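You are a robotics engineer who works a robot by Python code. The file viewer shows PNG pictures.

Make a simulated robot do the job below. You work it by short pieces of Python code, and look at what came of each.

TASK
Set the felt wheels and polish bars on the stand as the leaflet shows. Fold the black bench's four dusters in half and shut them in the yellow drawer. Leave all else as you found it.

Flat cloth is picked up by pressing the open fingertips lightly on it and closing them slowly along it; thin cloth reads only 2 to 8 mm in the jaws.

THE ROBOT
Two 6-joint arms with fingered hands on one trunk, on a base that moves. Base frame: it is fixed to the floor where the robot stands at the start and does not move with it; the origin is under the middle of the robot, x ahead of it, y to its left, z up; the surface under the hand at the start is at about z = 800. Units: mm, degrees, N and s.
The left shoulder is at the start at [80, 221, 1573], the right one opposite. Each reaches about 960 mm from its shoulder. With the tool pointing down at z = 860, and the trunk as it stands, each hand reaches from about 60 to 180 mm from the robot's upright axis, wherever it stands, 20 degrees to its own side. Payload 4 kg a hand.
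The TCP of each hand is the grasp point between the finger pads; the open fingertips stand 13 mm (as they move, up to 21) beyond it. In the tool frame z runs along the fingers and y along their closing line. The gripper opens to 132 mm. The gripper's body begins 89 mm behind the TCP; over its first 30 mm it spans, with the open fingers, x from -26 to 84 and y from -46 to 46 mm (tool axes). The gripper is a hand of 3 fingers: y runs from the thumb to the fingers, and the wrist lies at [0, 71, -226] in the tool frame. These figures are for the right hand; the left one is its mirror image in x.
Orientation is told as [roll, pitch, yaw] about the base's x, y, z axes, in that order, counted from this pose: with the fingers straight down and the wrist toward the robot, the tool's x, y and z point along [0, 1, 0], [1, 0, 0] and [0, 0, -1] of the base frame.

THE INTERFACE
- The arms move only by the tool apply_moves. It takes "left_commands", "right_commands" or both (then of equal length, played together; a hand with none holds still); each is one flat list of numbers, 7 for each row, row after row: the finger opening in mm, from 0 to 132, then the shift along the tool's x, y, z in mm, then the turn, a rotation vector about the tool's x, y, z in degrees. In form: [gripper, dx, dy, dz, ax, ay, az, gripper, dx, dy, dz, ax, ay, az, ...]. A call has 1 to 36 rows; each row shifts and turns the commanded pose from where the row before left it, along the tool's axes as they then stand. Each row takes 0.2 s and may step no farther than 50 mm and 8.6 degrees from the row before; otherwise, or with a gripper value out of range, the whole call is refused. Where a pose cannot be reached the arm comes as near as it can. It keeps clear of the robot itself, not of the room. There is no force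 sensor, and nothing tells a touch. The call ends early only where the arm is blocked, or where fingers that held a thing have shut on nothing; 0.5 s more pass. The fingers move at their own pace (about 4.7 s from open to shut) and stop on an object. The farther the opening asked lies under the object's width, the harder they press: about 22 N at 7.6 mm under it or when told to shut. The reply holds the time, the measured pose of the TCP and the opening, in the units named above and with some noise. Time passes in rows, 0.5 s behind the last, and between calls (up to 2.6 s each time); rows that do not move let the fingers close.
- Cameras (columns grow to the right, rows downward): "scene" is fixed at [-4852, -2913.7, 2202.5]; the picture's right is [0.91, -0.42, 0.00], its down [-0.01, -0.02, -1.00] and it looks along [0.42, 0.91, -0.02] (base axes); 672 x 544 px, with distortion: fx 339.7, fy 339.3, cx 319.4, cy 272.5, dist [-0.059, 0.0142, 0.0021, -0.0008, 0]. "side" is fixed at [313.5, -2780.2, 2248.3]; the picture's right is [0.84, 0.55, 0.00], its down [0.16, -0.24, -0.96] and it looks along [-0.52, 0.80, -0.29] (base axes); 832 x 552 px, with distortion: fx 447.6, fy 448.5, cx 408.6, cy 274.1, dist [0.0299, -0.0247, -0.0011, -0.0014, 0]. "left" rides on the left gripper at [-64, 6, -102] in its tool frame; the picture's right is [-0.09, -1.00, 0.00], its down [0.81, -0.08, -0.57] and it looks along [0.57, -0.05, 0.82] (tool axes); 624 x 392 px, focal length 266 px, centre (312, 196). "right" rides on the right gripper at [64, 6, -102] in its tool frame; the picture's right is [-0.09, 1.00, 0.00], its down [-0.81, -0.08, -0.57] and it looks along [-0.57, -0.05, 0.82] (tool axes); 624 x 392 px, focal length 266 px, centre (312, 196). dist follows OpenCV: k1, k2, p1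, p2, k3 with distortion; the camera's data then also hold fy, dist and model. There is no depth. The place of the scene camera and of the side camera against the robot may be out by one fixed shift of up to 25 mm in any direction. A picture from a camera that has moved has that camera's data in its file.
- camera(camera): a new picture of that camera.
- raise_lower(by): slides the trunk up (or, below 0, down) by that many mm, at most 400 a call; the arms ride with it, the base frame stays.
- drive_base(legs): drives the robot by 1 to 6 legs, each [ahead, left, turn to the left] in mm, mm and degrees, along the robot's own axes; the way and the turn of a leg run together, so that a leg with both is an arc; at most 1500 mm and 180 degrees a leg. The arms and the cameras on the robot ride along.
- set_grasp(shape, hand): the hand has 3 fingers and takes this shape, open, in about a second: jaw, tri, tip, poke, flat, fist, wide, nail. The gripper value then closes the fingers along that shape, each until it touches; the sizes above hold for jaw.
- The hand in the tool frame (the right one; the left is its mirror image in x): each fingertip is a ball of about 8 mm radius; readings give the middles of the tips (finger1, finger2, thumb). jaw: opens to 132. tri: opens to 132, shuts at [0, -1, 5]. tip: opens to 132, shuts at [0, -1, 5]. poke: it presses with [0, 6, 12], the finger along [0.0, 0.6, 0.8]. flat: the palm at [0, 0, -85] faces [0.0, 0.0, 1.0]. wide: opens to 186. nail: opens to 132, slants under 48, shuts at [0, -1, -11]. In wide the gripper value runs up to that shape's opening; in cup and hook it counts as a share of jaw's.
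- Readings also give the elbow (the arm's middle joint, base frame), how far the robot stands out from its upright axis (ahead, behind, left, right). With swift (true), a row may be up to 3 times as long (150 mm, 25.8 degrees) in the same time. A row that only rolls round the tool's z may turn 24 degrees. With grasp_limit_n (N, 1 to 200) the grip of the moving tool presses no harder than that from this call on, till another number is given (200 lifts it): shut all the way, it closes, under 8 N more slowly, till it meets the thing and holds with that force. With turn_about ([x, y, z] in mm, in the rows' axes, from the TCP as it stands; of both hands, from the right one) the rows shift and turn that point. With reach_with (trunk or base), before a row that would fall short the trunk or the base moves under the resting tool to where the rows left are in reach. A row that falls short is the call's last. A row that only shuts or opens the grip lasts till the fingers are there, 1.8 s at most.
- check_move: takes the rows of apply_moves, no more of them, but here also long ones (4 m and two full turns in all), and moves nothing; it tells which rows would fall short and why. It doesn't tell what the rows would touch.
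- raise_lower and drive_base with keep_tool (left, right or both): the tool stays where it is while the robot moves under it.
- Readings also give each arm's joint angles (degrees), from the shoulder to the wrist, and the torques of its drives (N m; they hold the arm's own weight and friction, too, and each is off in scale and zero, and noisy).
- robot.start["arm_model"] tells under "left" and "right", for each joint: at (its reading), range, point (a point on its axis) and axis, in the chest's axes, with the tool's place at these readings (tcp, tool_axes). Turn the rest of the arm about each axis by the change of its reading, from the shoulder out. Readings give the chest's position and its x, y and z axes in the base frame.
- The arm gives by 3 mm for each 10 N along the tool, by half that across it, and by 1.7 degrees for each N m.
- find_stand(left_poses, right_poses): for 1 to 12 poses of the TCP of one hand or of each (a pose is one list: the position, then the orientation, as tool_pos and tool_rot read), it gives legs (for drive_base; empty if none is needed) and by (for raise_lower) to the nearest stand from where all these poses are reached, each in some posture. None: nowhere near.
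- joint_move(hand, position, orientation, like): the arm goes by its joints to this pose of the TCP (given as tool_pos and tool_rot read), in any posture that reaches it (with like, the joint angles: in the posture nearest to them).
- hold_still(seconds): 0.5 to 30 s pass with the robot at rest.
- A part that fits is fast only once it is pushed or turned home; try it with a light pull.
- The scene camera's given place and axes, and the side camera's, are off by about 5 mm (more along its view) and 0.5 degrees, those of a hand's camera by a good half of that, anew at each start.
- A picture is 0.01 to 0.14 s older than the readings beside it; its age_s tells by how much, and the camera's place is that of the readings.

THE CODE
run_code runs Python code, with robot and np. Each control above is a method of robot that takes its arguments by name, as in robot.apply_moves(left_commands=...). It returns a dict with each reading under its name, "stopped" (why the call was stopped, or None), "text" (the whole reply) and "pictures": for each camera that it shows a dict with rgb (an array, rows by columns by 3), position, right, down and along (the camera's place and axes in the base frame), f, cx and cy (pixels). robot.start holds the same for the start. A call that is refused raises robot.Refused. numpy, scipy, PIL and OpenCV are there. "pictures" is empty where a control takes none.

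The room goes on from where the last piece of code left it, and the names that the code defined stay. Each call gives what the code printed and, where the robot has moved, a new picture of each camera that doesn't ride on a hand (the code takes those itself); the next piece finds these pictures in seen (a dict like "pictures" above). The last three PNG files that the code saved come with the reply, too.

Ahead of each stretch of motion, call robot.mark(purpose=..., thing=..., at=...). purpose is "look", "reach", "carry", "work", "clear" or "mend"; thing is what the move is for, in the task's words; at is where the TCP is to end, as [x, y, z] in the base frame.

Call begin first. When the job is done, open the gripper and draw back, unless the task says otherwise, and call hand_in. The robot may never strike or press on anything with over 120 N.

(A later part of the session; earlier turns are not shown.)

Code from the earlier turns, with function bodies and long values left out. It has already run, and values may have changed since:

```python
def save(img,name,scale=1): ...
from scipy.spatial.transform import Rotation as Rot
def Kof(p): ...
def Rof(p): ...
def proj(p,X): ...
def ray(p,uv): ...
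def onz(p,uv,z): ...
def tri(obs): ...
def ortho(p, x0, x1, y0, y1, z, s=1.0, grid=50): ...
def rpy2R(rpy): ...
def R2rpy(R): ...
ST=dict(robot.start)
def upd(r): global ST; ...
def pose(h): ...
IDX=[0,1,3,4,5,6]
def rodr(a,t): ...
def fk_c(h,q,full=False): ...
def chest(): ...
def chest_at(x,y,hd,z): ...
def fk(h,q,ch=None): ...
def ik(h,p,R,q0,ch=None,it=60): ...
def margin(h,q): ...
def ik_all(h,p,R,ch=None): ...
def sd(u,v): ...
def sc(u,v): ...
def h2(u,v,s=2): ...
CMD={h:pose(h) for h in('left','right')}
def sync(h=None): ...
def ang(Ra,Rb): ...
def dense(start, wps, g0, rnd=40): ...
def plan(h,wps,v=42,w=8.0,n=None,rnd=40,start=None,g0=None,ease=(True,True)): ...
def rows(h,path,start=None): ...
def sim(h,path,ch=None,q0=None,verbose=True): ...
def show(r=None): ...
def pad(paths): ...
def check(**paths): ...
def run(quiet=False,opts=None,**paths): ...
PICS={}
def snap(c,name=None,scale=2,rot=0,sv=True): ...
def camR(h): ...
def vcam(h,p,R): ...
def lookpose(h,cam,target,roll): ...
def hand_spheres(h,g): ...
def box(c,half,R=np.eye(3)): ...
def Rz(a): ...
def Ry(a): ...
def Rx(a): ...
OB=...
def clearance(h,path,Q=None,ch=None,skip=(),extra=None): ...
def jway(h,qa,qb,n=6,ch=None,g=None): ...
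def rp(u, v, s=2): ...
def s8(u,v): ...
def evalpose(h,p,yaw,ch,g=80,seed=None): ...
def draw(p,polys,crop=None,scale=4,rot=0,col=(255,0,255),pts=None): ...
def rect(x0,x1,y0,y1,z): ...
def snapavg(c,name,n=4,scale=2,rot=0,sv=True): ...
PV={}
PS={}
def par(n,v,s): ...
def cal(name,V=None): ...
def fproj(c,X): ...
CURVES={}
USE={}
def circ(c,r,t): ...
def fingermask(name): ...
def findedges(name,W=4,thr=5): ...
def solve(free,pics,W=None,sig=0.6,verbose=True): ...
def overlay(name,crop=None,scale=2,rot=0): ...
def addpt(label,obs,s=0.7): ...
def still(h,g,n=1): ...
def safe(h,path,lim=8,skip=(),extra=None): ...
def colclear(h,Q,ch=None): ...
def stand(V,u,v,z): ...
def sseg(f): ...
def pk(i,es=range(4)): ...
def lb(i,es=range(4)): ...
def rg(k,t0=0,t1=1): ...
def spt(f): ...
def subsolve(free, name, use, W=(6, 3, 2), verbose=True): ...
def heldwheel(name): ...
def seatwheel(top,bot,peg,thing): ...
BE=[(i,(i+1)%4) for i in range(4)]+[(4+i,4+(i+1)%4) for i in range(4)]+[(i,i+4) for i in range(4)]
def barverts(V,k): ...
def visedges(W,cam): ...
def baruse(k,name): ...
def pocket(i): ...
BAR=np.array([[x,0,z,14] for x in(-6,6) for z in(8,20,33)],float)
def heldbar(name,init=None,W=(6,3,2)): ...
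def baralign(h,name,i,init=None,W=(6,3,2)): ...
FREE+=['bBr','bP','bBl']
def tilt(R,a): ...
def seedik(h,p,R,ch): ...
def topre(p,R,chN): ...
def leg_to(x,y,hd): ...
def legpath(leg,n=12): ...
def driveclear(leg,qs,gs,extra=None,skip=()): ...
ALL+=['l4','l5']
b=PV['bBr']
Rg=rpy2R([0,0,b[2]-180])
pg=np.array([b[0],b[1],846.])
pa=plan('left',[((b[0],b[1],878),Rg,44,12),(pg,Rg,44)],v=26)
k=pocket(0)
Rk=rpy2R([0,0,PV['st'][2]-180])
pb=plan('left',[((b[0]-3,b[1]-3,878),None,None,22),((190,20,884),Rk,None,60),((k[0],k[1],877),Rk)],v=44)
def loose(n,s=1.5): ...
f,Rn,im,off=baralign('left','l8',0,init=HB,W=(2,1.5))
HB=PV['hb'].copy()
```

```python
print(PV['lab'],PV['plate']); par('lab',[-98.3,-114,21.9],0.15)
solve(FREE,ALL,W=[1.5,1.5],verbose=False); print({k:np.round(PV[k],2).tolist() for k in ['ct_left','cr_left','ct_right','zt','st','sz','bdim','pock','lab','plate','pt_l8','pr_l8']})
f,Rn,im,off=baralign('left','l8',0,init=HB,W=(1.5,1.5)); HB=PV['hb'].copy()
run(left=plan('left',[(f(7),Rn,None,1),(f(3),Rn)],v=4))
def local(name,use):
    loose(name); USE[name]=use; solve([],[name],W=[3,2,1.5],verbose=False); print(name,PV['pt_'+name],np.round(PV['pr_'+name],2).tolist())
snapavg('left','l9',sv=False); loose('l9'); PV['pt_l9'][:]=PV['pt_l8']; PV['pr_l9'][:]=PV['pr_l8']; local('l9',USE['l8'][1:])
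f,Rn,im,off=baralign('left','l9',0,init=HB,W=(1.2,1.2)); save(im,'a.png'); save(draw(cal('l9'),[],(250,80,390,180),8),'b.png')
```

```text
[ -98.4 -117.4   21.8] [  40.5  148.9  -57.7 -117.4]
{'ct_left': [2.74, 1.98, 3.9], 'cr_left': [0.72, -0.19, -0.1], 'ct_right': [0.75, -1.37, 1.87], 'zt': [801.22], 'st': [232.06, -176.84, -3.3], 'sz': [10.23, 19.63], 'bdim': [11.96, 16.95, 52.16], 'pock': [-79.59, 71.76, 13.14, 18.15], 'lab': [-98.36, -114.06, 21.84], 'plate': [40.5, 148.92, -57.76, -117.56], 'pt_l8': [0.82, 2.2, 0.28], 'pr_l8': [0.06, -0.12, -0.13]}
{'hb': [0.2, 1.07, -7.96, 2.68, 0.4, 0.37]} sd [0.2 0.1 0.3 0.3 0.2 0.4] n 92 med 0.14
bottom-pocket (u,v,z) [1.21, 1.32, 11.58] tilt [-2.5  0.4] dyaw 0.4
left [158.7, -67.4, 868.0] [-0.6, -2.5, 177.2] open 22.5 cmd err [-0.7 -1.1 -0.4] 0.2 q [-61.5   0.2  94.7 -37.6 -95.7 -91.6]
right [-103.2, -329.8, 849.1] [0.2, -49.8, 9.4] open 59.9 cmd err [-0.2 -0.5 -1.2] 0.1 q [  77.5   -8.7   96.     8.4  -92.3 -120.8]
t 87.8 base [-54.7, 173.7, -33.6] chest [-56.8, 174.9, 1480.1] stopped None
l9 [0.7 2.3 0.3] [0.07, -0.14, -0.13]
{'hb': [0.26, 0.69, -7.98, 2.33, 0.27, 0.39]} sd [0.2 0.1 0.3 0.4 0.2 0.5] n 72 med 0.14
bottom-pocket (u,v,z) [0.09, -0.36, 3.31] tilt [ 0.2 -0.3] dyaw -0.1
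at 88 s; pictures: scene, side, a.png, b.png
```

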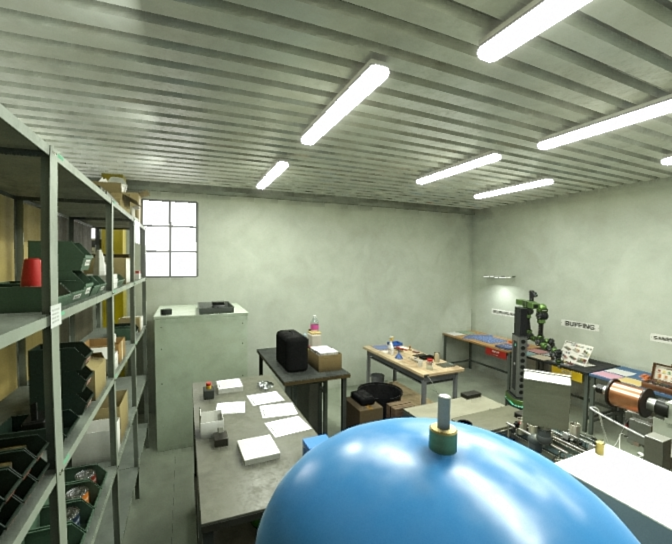

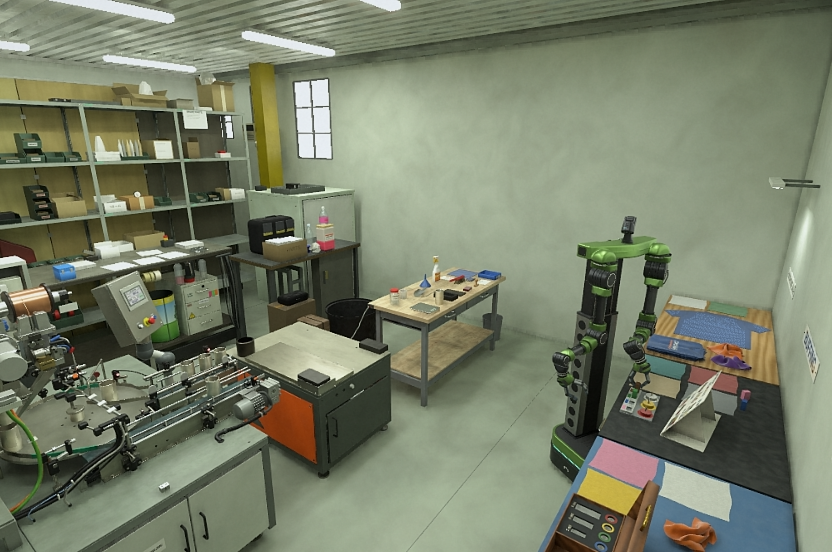

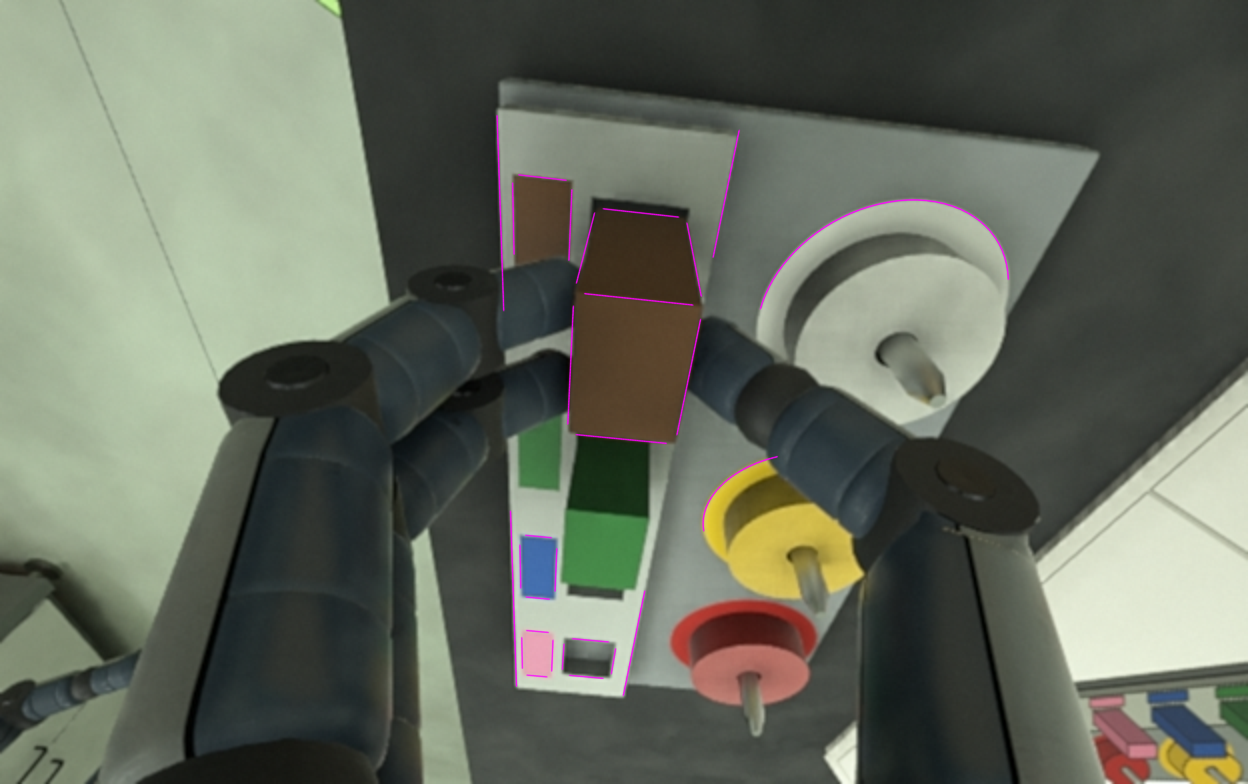

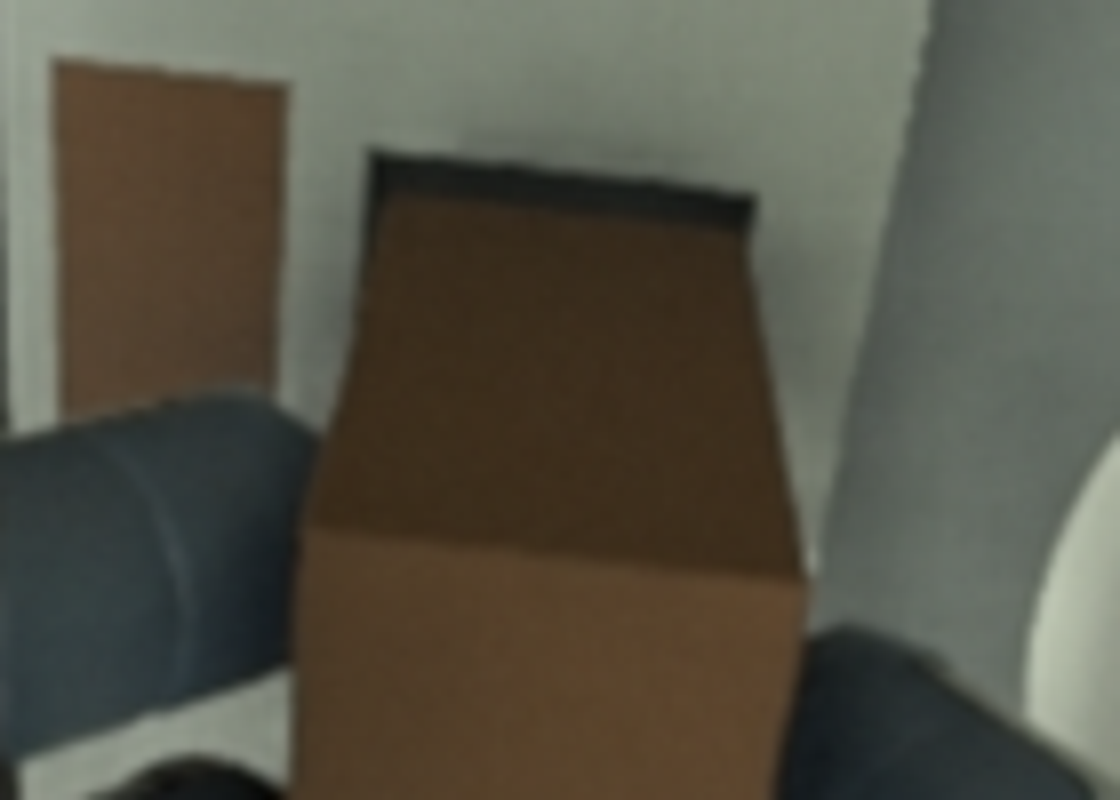

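```python
def insert(h,f,off,name,thing,depth=-9.6):
    R=CMD[h][1]; hb0=PV['hb'].copy(); z0=pose(h)[0][2]
    run(quiet=True,**{h:plan(h,[(f(off[2]-1),Rn,None,0.3),(f(-4),Rn)],v=2.4)})
    snapavg(h,name,sv=False); a=PICS[name]['rgb'].astype(float)
    cal(name); Wv,im=heldbar(name,hb0,(1.5,1.2)); moved=np.abs(PV['hb']-hb0)
    print('dz',pose(h)[0][2]-z0,'moved',moved); save(draw(cal(name),[],(240,80,400,260),5),'a.png')
    if moved[:3].max()>1.3 or moved[3:].max()>1.5: print('CHECK'); return False
    run(quiet=True,**{h:plan(h,[(f(depth),Rn)],v=3)})
    robot.mark(purpose='clear',thing=thing,at=(CMD[h][0]+[0,0,45]).tolist())
    run(**{h:still(h,38)}); snapavg(h,name+'b'); return True
ok=insert('left',f,off,'l10','brown polish bar')
OB['brS']=box(pocket(0)+[0,0,17],(12,17,26.5),Rz(-3.3))
b=PV['bP']; TP=22; Rg=tilt(rpy2R([0,0,b[2]]),TP); pg=np.array([b[0],b[1],841.])-Rg@[0,0,4.5]
p0=CMD['left'][0]
pa=plan('left',[((p0[0],p0[1],902),None,None,22),((330,110,915),[0,0,-160],44,120),((560,170,900),tilt(rpy2R([0,0,-85]),TP),44,60),(pg-Rg@[0,0,45],Rg,46)],v=46,w=8.4)
Q=sim('left',pa); print(clearance('left',pa,Q)); print(np.array(Q)[::2][:,IDX]); print(ik('left',pg,Rg,Q[-1]))
```

```text
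{'hb': [0.02, 0.87, -7.95, 1.95, 0.21, 0.53]} sd [0.2 0.1 0.3 0.4 0.2 0.4] n 88 med 0.14
dz -7.899999999999977 moved [0.2 0.2 0.  0.4 0.1 0.1]
left [158.2, -66.5, 855.0] [0.0, -2.3, 177.1] open 37.7 cmd err [-1.  -0.8 -0.6] 0.2 q [-61.7  -0.2  92.9 -37.8 -93.7 -89.7]
right [-103.2, -329.8, 849.2] [0.2, -49.8, 9.4] open 59.9 cmd err [-0.2 -0.5 -1.1] 0.1 q [  77.5   -8.7   96.     8.4  -92.3 -120.8]
t 91.2 base [-54.7, 173.7, -33.6] chest [-56.9, 175.0, 1480.1] stopped None
left rows 19 err 0.0 margin 8.3 jump 12.8 q [  11.5   30.1   52.9  -38.7 -106.   -29.8]
{'brS': (10, 0, 14), 'pink': (25, 18, 7), 'gS': (37, 0, 0), 'wWs': (41, 0, 14), 'block': (42, 0, 14), 'pegW': (43, 0, 14), 'stand': (52, 0, 14), 'blue': (59, 17, 7)}
[[ -61.4   -0.2   96.8  -37.9  -96.5  -92.5]
 [ -53.5   -7.2  108.5  -39.   -99.7  -96.3]
 [ -40.5  -13.8  115.1  -39.8  -97.1  -98.8]
 [ -25.7  -15.2  115.8  -41.8  -94.6  -96.4]
 [ -15.6  -12.3  112.5  -43.9  -95.   -89. ]
 [  -9.1   -7.6  107.   -45.6  -97.3  -78.5]
 [  -3.8   -1.8  100.   -46.  -100.5  -66.6]
 [   1.4    5.9   90.   -45.1 -103.9  -54.2]
 [   7.3   17.8   72.9  -42.4 -106.7  -41.4]
 [  11.5   30.1   52.9  -38.7 -106.   -29.8]]
(array([ 12.9,  36.9,   0. ,  33.7, -37.8, -95.4, -23.1]), np.float64(0.011081310956307834))
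at 91 s; pictures: scene, side, a.png, l10b.png
```

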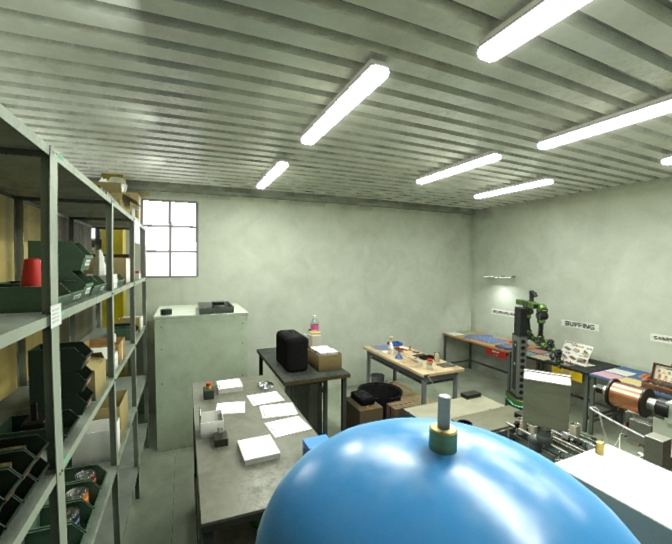

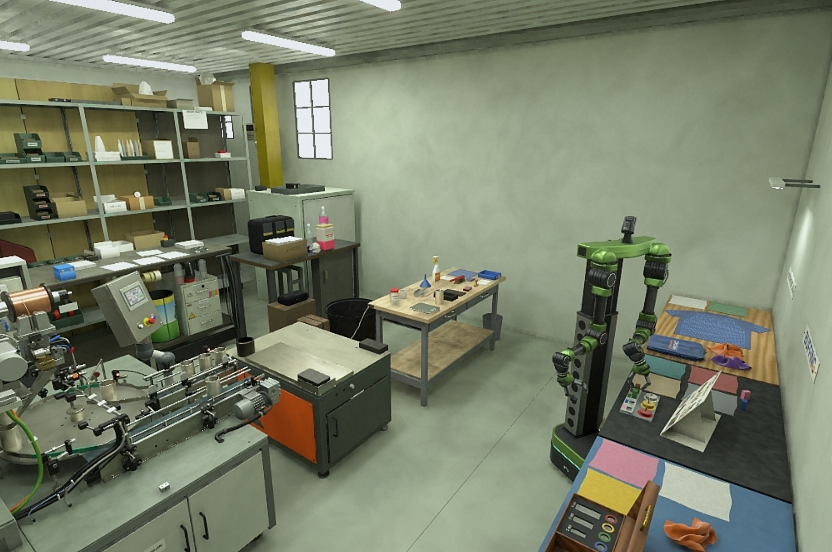

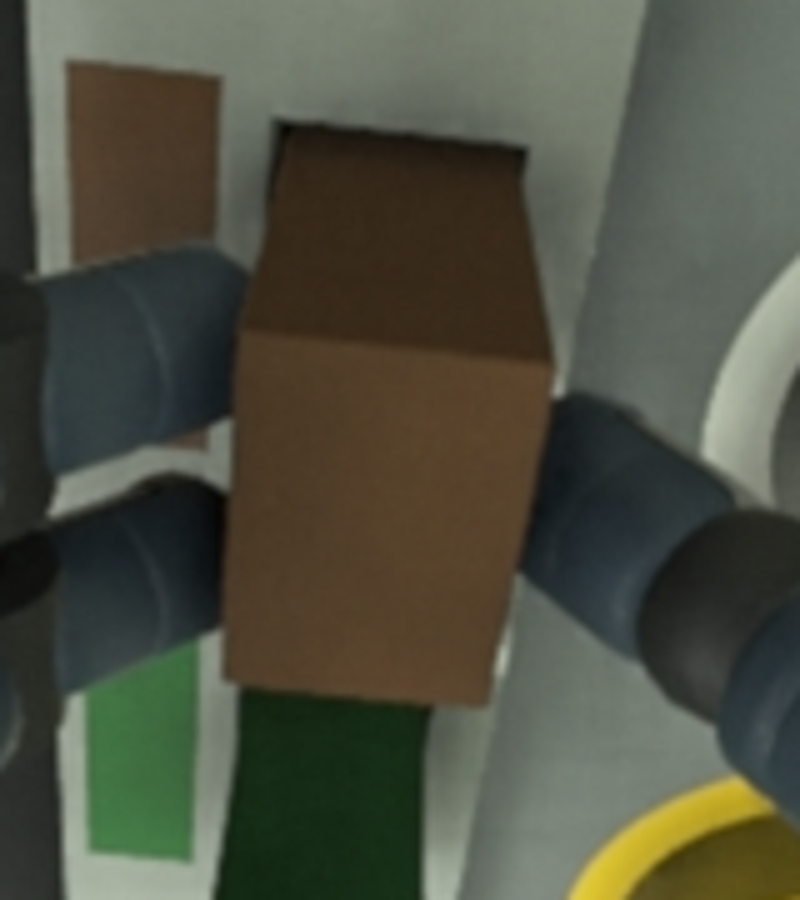

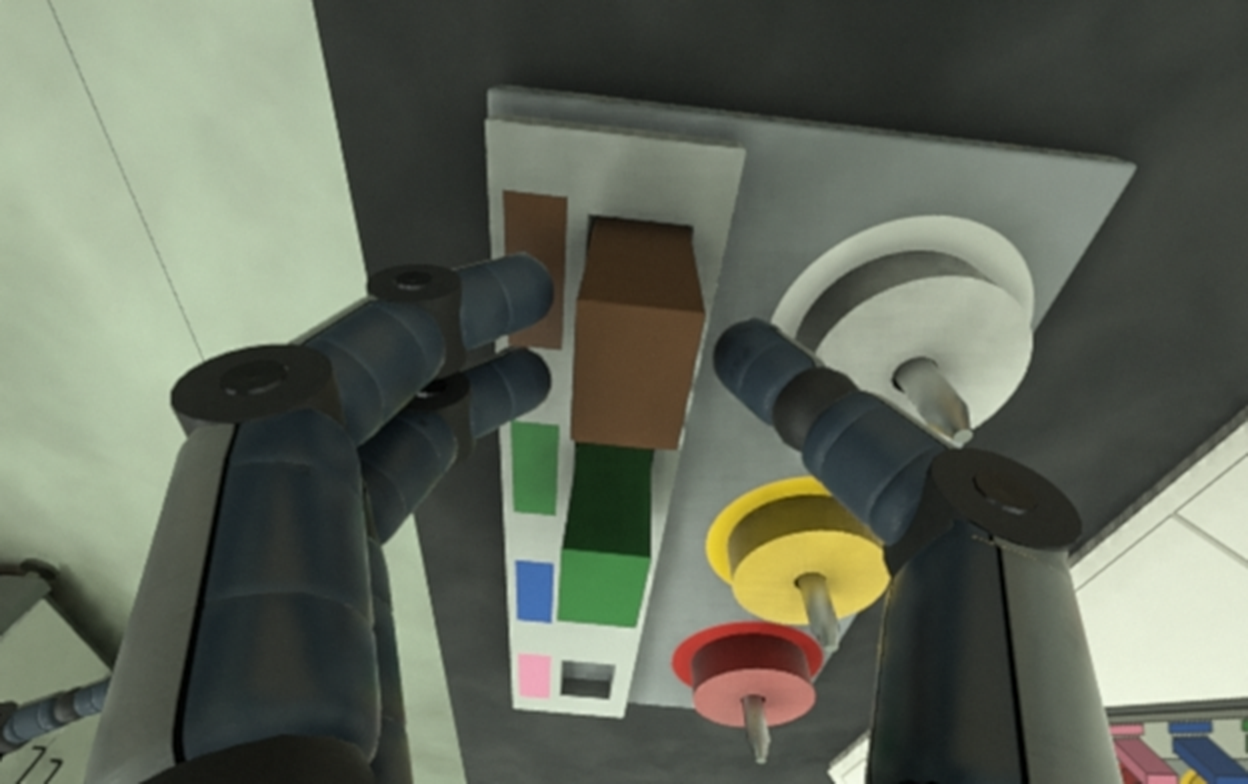

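```python
robot.mark(purpose='reach',thing='pink polish bar',at=pg.tolist())
if safe('left',pa,lim=5):
    run(left=pa); snapavg('left','l11',sv=False); loose('l11'); USE['l11']=baruse('P','l11'); ALL.append('l11')
    par('bx',PV['bP'],[5,5,5])
    for j,(a_,b_) in enumerate(BE):
        CURVES['bx_%d'%j]=lambda V,t,a_=a_,b_=b_: (lambda W:W[a_]+np.outer(t,W[b_]-W[a_]))(barverts(V,'x'))
    im=subsolve(['bx'],'l11',baruse('x','l11'),W=(7,4,2)); save(im,'a.png'); print(PV['bP'])
```

```text
left rows 19 err 0.0 margin 8.3 jump 12.8 q [  11.5   30.1   52.9  -38.7 -106.   -29.8]
{'brS': (10, 0, 14), 'pink': (25, 18, 7), 'gS': (37, 0, 0), 'wWs': (41, 0, 14), 'block': (42, 0, 14), 'pegW': (43, 0, 14), 'stand': (52, 0, 14), 'blue': (59, 17, 7)}
left [677.4, 212.6, 885.2] [21.8, 0.1, -56.8] open 43.9 cmd err [-0.9  0.6 -1.7] 0.2 q [  11.5   29.5   53.9  -38.7 -106.3  -30.2]
right [-102.9, -329.1, 849.6] [0.1, -49.8, 9.5] open 59.9 cmd err [ 0.1  0.2 -0.7] 0.0 q [  77.7   -8.8   96.1    8.5  -92.4 -121. ]
t 95.6 base [-54.7, 173.7, -33.6] chest [-55.0, 175.4, 1480.1] stopped None
{'bx': [695.39, 223.09, -56.6]} sd [0.2 0.1 0.6] n 49 med 0.22
[693.8 222.2 -56.9]
at 96 s; pictures: scene, side, a.png
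```

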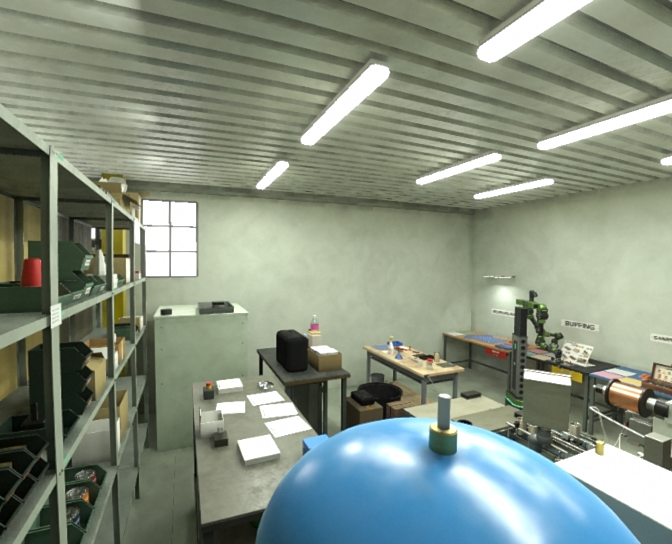

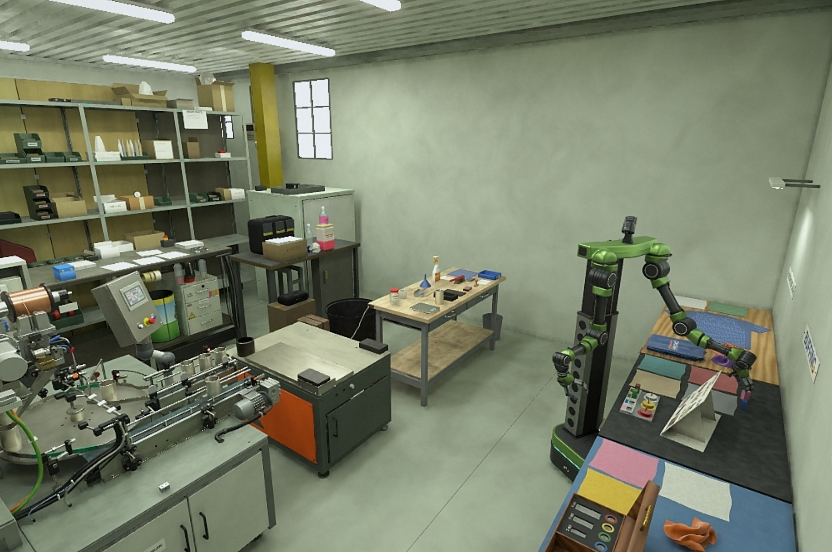

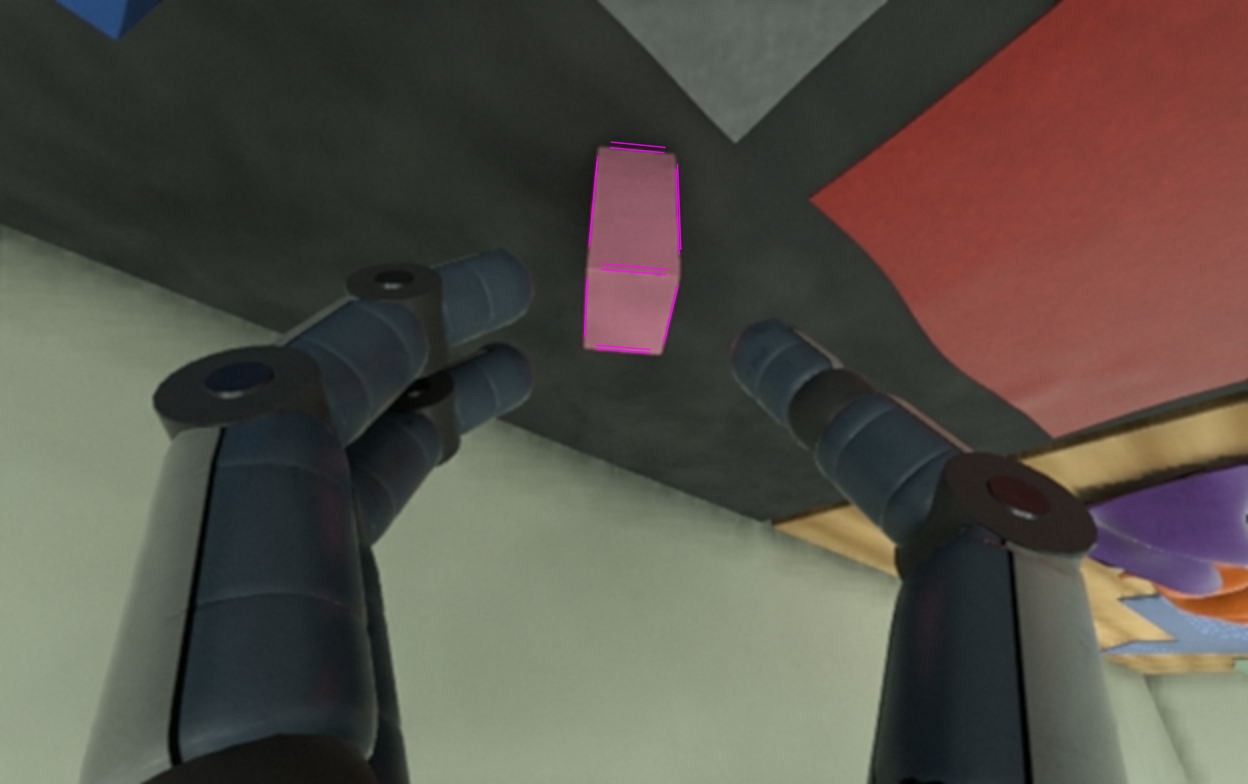

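```python
def hbinit(name,k):
    tp,R=PICS[name]['tool']; b=PV['b'+k]; top=np.array([b[0],b[1],PV['zt'][0]+PV['bdim'][2]])
    opts=[Rot.from_matrix(R.T@rpy2R([0,0,b[2]+a])).as_rotvec(degrees=True) for a in(0,180)]
    return np.r_[R.T@(top-tp),min(opts,key=np.linalg.norm)]
b=(PV['bx']*2+PV['bP'])/3; PV['bx'][:]=b; Rg=tilt(rpy2R([0,0,b[2]]),TP); err=pose('left')[0]-CMD['left'][0]
pg=np.array([b[0],b[1],839.5])-Rg@[0,1.0,4.5]-err
pa=plan('left',[(pg,Rg,44)],v=20)
if safe('left',pa,lim=5,skip=('table',)):
    run(left=pa,quiet=True); snapavg('left','l12',sv=False); cal('l12'); Wv,im=heldbar('l12',hbinit('l12','x'),W=(6,4,2)); print(Wv[:4].mean(0),Wv[4:].mean(0)); HB=PV['hb'].copy()
    run(left=still('left',16),quiet=True); print(ST['left_opening'],ST['left_fingertips'])
    snapavg('left','l13',sv=False); cal('l13'); Wv,im=heldbar('l13',HB,W=(6,4,2)); HB=PV['hb'].copy(); save(im,'a.png'); print(Wv[:4].mean(0),Wv[4:].mean(0))
    OB.pop('pink'); k=pocket(3); Rk=tilt(rpy2R([0,0,PV['st'][2]-180]),TP)
    BARp=np.array([[*(HB[:3]+Rot.from_rotvec(HB[3:],degrees=True).apply([x,0,z])),14] for x in(-5,5) for z in(12,25,39)])
    botT=HB[:3]+Rot.from_rotvec(HB[3:],degrees=True).apply([0,0,52.3]); ph=k+[0,0,11]-Rk@botT; print(ph)
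    pb=plan('left',[(pg+[-12,-8,32],None,None,18),((540,170,895),tilt(rpy2R([0,0,-100]),TP),None,60),((290,50,925),tilt(rpy2R([0,0,-165]),TP),None,120),((160,-130,932),Rk,None,60),((ph[0],ph[1],925),Rk,None,35),(ph,Rk)],v=46,w=8.4)
    Q=sim('left',pb); print(clearance('left',pb,Q,extra=BARp,skip=('table',)),colclear('left',Q).min())
```

```text
left rows 4 err 0.0 margin 10.2 jump 7.1 q [ 12.9  36.8  34.1 -37.8 -95.7 -23.2]
{'pink': (10, 3, 8)}
{'hb': [5.61, 0.12, -8.07, -0.12, -21.39, -0.21]} sd [0.2 0.1 0.2 0.3 0.2 0.3] n 98 med 0.08
[695.5 223.2 801.4] [695.1 223.  853.6]
22.2 [[-12.1, 18.7, 4.4], [12.0, 18.4, 5.5], [0.0, -18.1, 2.3]]
{'hb': [5.53, 2.2, -8.69, 2.6, -21.23, -0.43]} sd [0.2 0.1 0.2 0.3 0.2 0.3] n 96 med 0.10
[695.1 223.2 801.8] [696.  221.  853.9]
[ 146.5 -277.2  874. ]
left rows 23 err 0.0 margin 10.4 jump 17.1 q [-62.3  20.9  65.3 -43.5 -72.3 -70.8]
{'block': (8, 22, 31), 'stand': (18, 22, 31), 'gS': (24, 18, 31), 'brS': (31, 16, 31), 'pegW': (39, 15, 34), 'wRs': (42, 22, 31), 'pegR': (51, 22, 15), 'wWs': (56, 15, 34)} 142.65481242589934
at 98 s; pictures: scene, side, a.png
```

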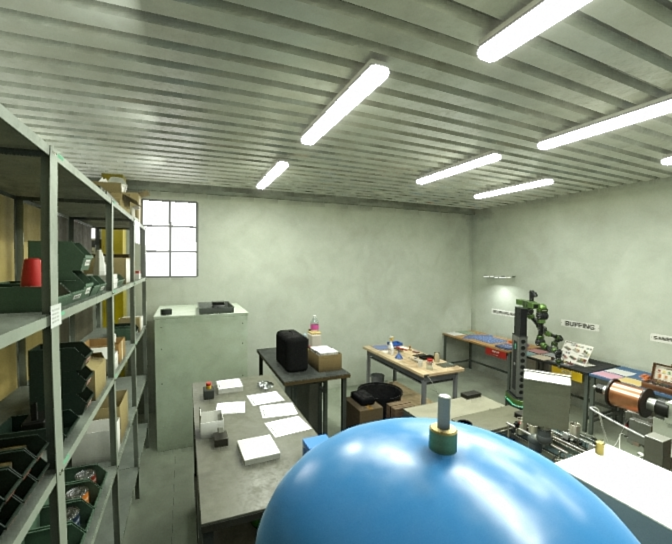

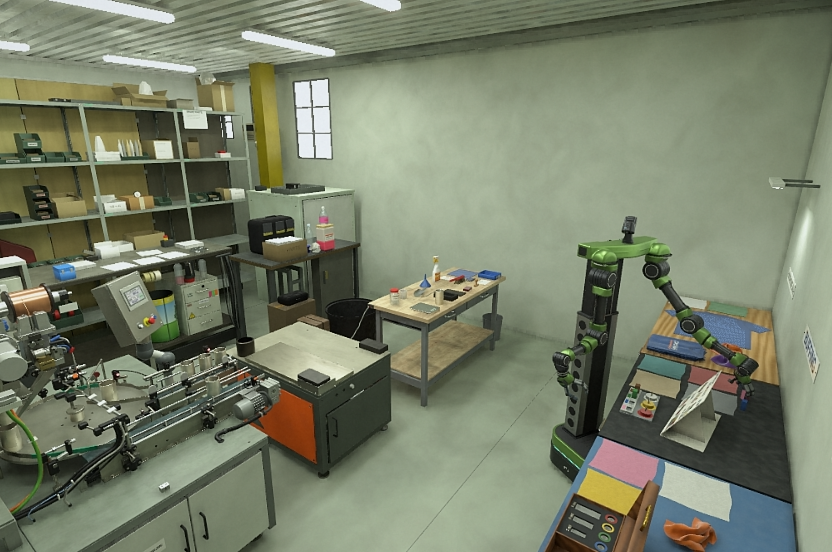

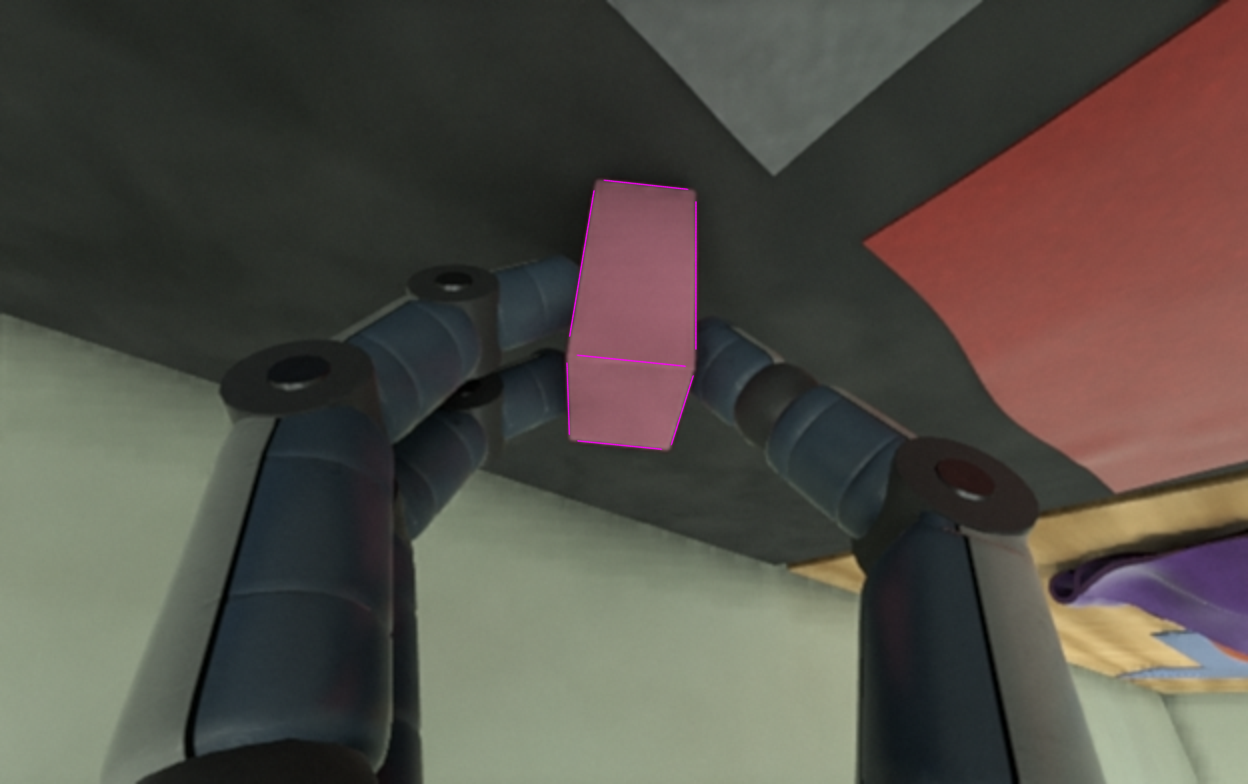

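```python
def placepose(HB,i,dz=11):
    Bh=Rot.from_rotvec(HB[3:],degrees=True).as_matrix(); Rk=rpy2R([0,0,PV['st'][2]-180])@Bh.T
    botT=HB[:3]+Bh@[0,0,52.3]; return pocket(i)+[0,0,dz]-Rk@botT,Rk
ph,Rk=placepose(HB,3); ph=ph+[0,-1,0.5]
pb=plan('left',[(pg+[-12,-8,32],None,None,18),((540,170,895),tilt(rpy2R([0,0,-100]),TP),None,60),((290,50,925),tilt(rpy2R([0,0,-165]),TP),None,120),((160,-130,932),Rk,None,60),((ph[0],ph[1],925),Rk,None,35),(ph,Rk)],v=46,w=8.4)
robot.mark(purpose='carry',thing='pink polish bar',at=(ph-[0,0,20]).tolist())
if safe('left',pb,lim=5,extra=BARp,skip=('table',)):
    run(left=pb); snapavg('left','l14')
```

```text
left rows 23 err 0.0 margin 10.4 jump 17.1 q [-60.9  21.3  65.5 -40.3 -71.6 -73.6]
{'block': (9, 22, 31), 'stand': (19, 22, 31), 'gS': (24, 18, 31), 'brS': (31, 16, 31), 'pegW': (39, 15, 34), 'wRs': (41, 22, 31), 'pegR': (49, 22, 15), 'wWs': (56, 15, 34)}
left [148.2, -279.8, 873.7] [21.2, -2.6, 176.1] open 22.2 cmd err [-0.1 -0.9 -0.8] 0.3 q [-60.8  21.2  65.7 -40.2 -71.7 -73.4]
right [-103.2, -329.5, 849.9] [0.2, -49.8, 9.4] open 59.9 cmd err [-0.2 -0.2 -0.4] 0.1 q [  77.6   -8.9   96.3    8.4  -92.4 -120.8]
t 103.1 base [-54.7, 173.8, -33.6] chest [-56.8, 174.5, 1480.1] stopped None
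at 103 s; pictures: scene, side, l14.png
```

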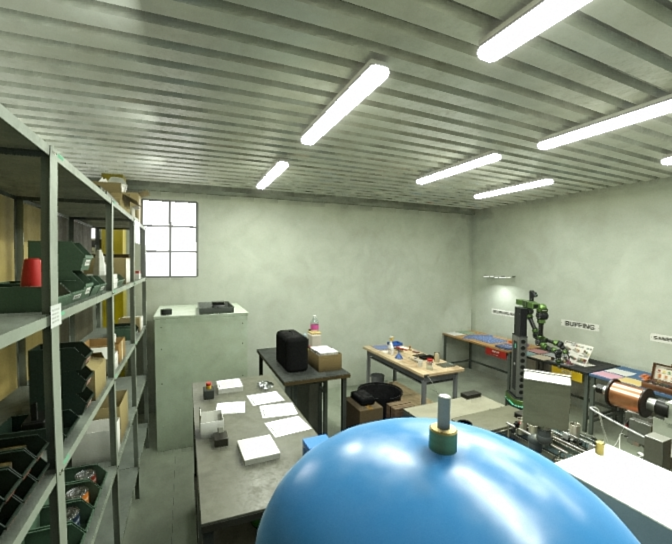

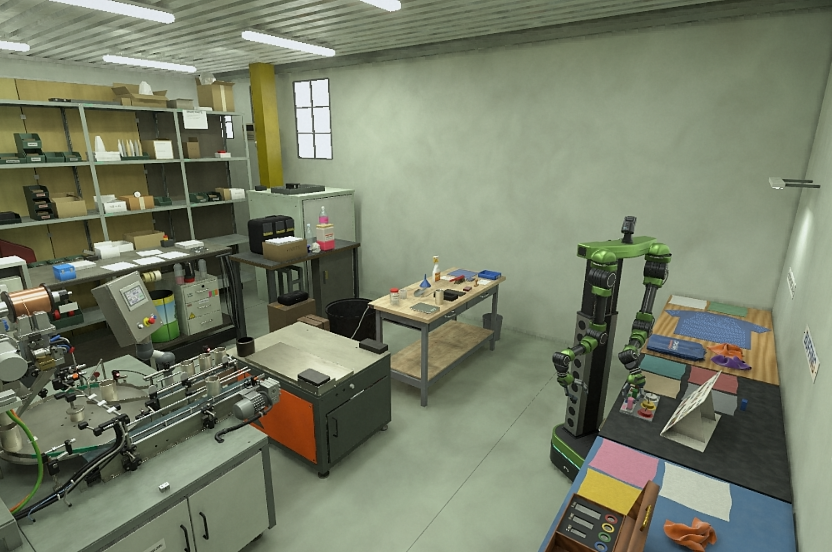

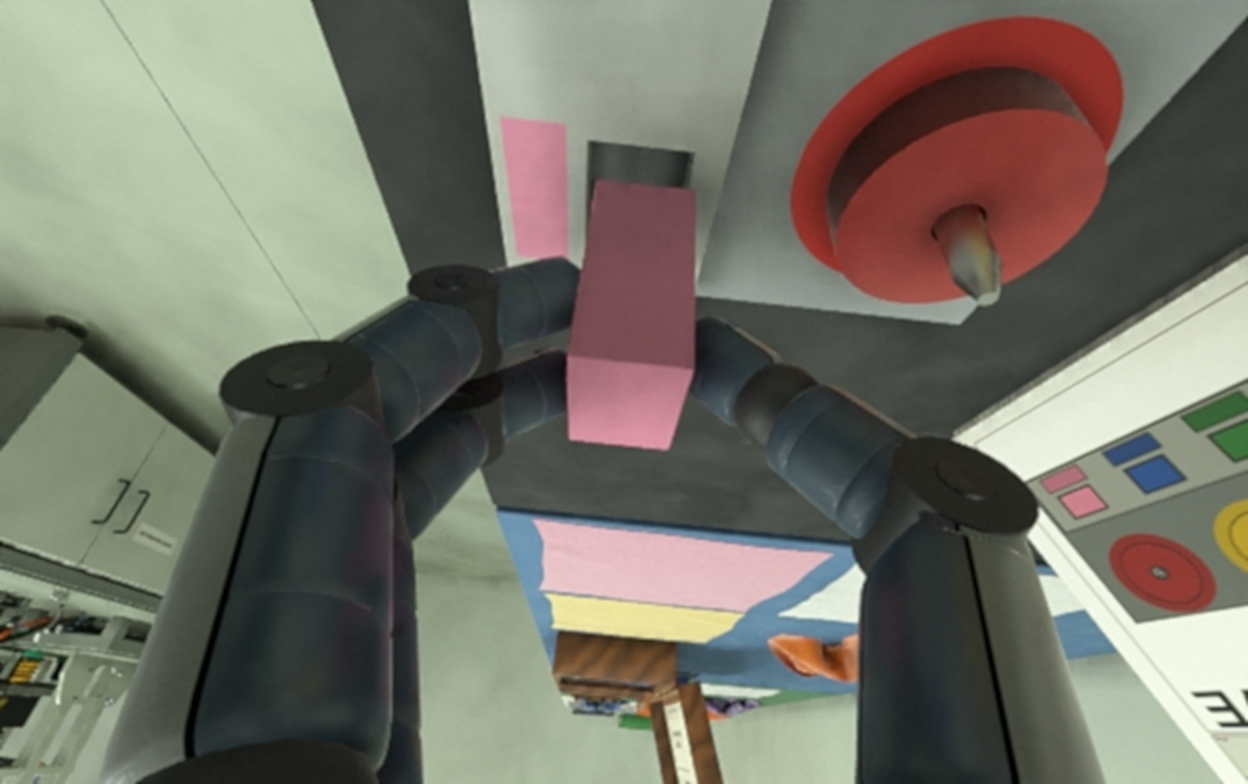

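```python
U14=[('pk33',0.1,0.9,10),('pk32',.7,.95,5),('lb33',.1,.9,8),('lb31',.1,.9,6),('lb30',.1,.9,8),('lb32',.1,.9,8),('blk',.8,.97,12),('blknear',.8,.97,12),('roR',-0.02,0.52,26),('plR',.1,.85,12)]
loose('l14'); PV['pt_l14'][:]=PV['pt_l9']; local('l14',U14)
f,Rn,im,off=baralign('left','l14',3,init=HB,W=(2,1.5)); HB=PV['hb'].copy(); save(im,'c.png')
if np.abs(off[:2]).max()<4 and off[2]>7:
    run(left=plan('left',[(f(7),Rn,None,1),(f(3),Rn)],v=4))
    snapavg('left','l15',sv=False); loose('l15'); PV['pt_l15'][:]=PV['pt_l14']; PV['pr_l15'][:]=PV['pr_l14']; local('l15',U14[:1]+U14[2:])
    f,Rn,im,off=baralign('left','l15',3,init=HB,W=(1.2,1.2)); save(im,'a.png'); save(draw(cal('l15'),[],(250,60,390,160),8),'b.png')
```

```text
l14 [1.  3.4 0.2] [0.13, -0.06, -0.11]
{'hb': [5.12, 1.64, -6.83, 2.58, -22.88, -0.53]} sd [1.8 0.3 1.5 0.7 3.  0.9] n 28 med 0.08
bottom-pocket (u,v,z) [1.11, 2.71, 9.16] tilt [ 0.2 -1.7] dyaw -0.4
left [146.5, -281.0, 867.4] [22.9, -2.2, 175.5] open 21.7 cmd err [-0.5 -0.8 -1. ] 0.2 q [-61.1  20.5  65.2 -41.2 -69.4 -71.6]
right [-103.2, -329.9, 849.8] [0.2, -49.8, 9.4] open 59.9 cmd err [-0.2 -0.6 -0.5] 0.1 q [  77.6   -8.8   96.3    8.4  -92.4 -120.8]
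t 104.4 base [-54.7, 173.7, -33.6] chest [-56.8, 174.2, 1480.1] stopped None
l15 [ 0.7  3.3 -0.1] [0.15, -0.12, -0.16]
{'hb': [4.67, 1.43, -6.96, 2.53, -23.25, -0.47]} sd [1.8 1.  2.9 0.9 2.3 3.7] n 15 med 0.04
bottom-pocket (u,v,z) [-0.31, 0.83, 2.6] tilt [-0.2 -0.4] dyaw 0.3
at 104 s; pictures: scene, side, c.png, a.png, b.png
```

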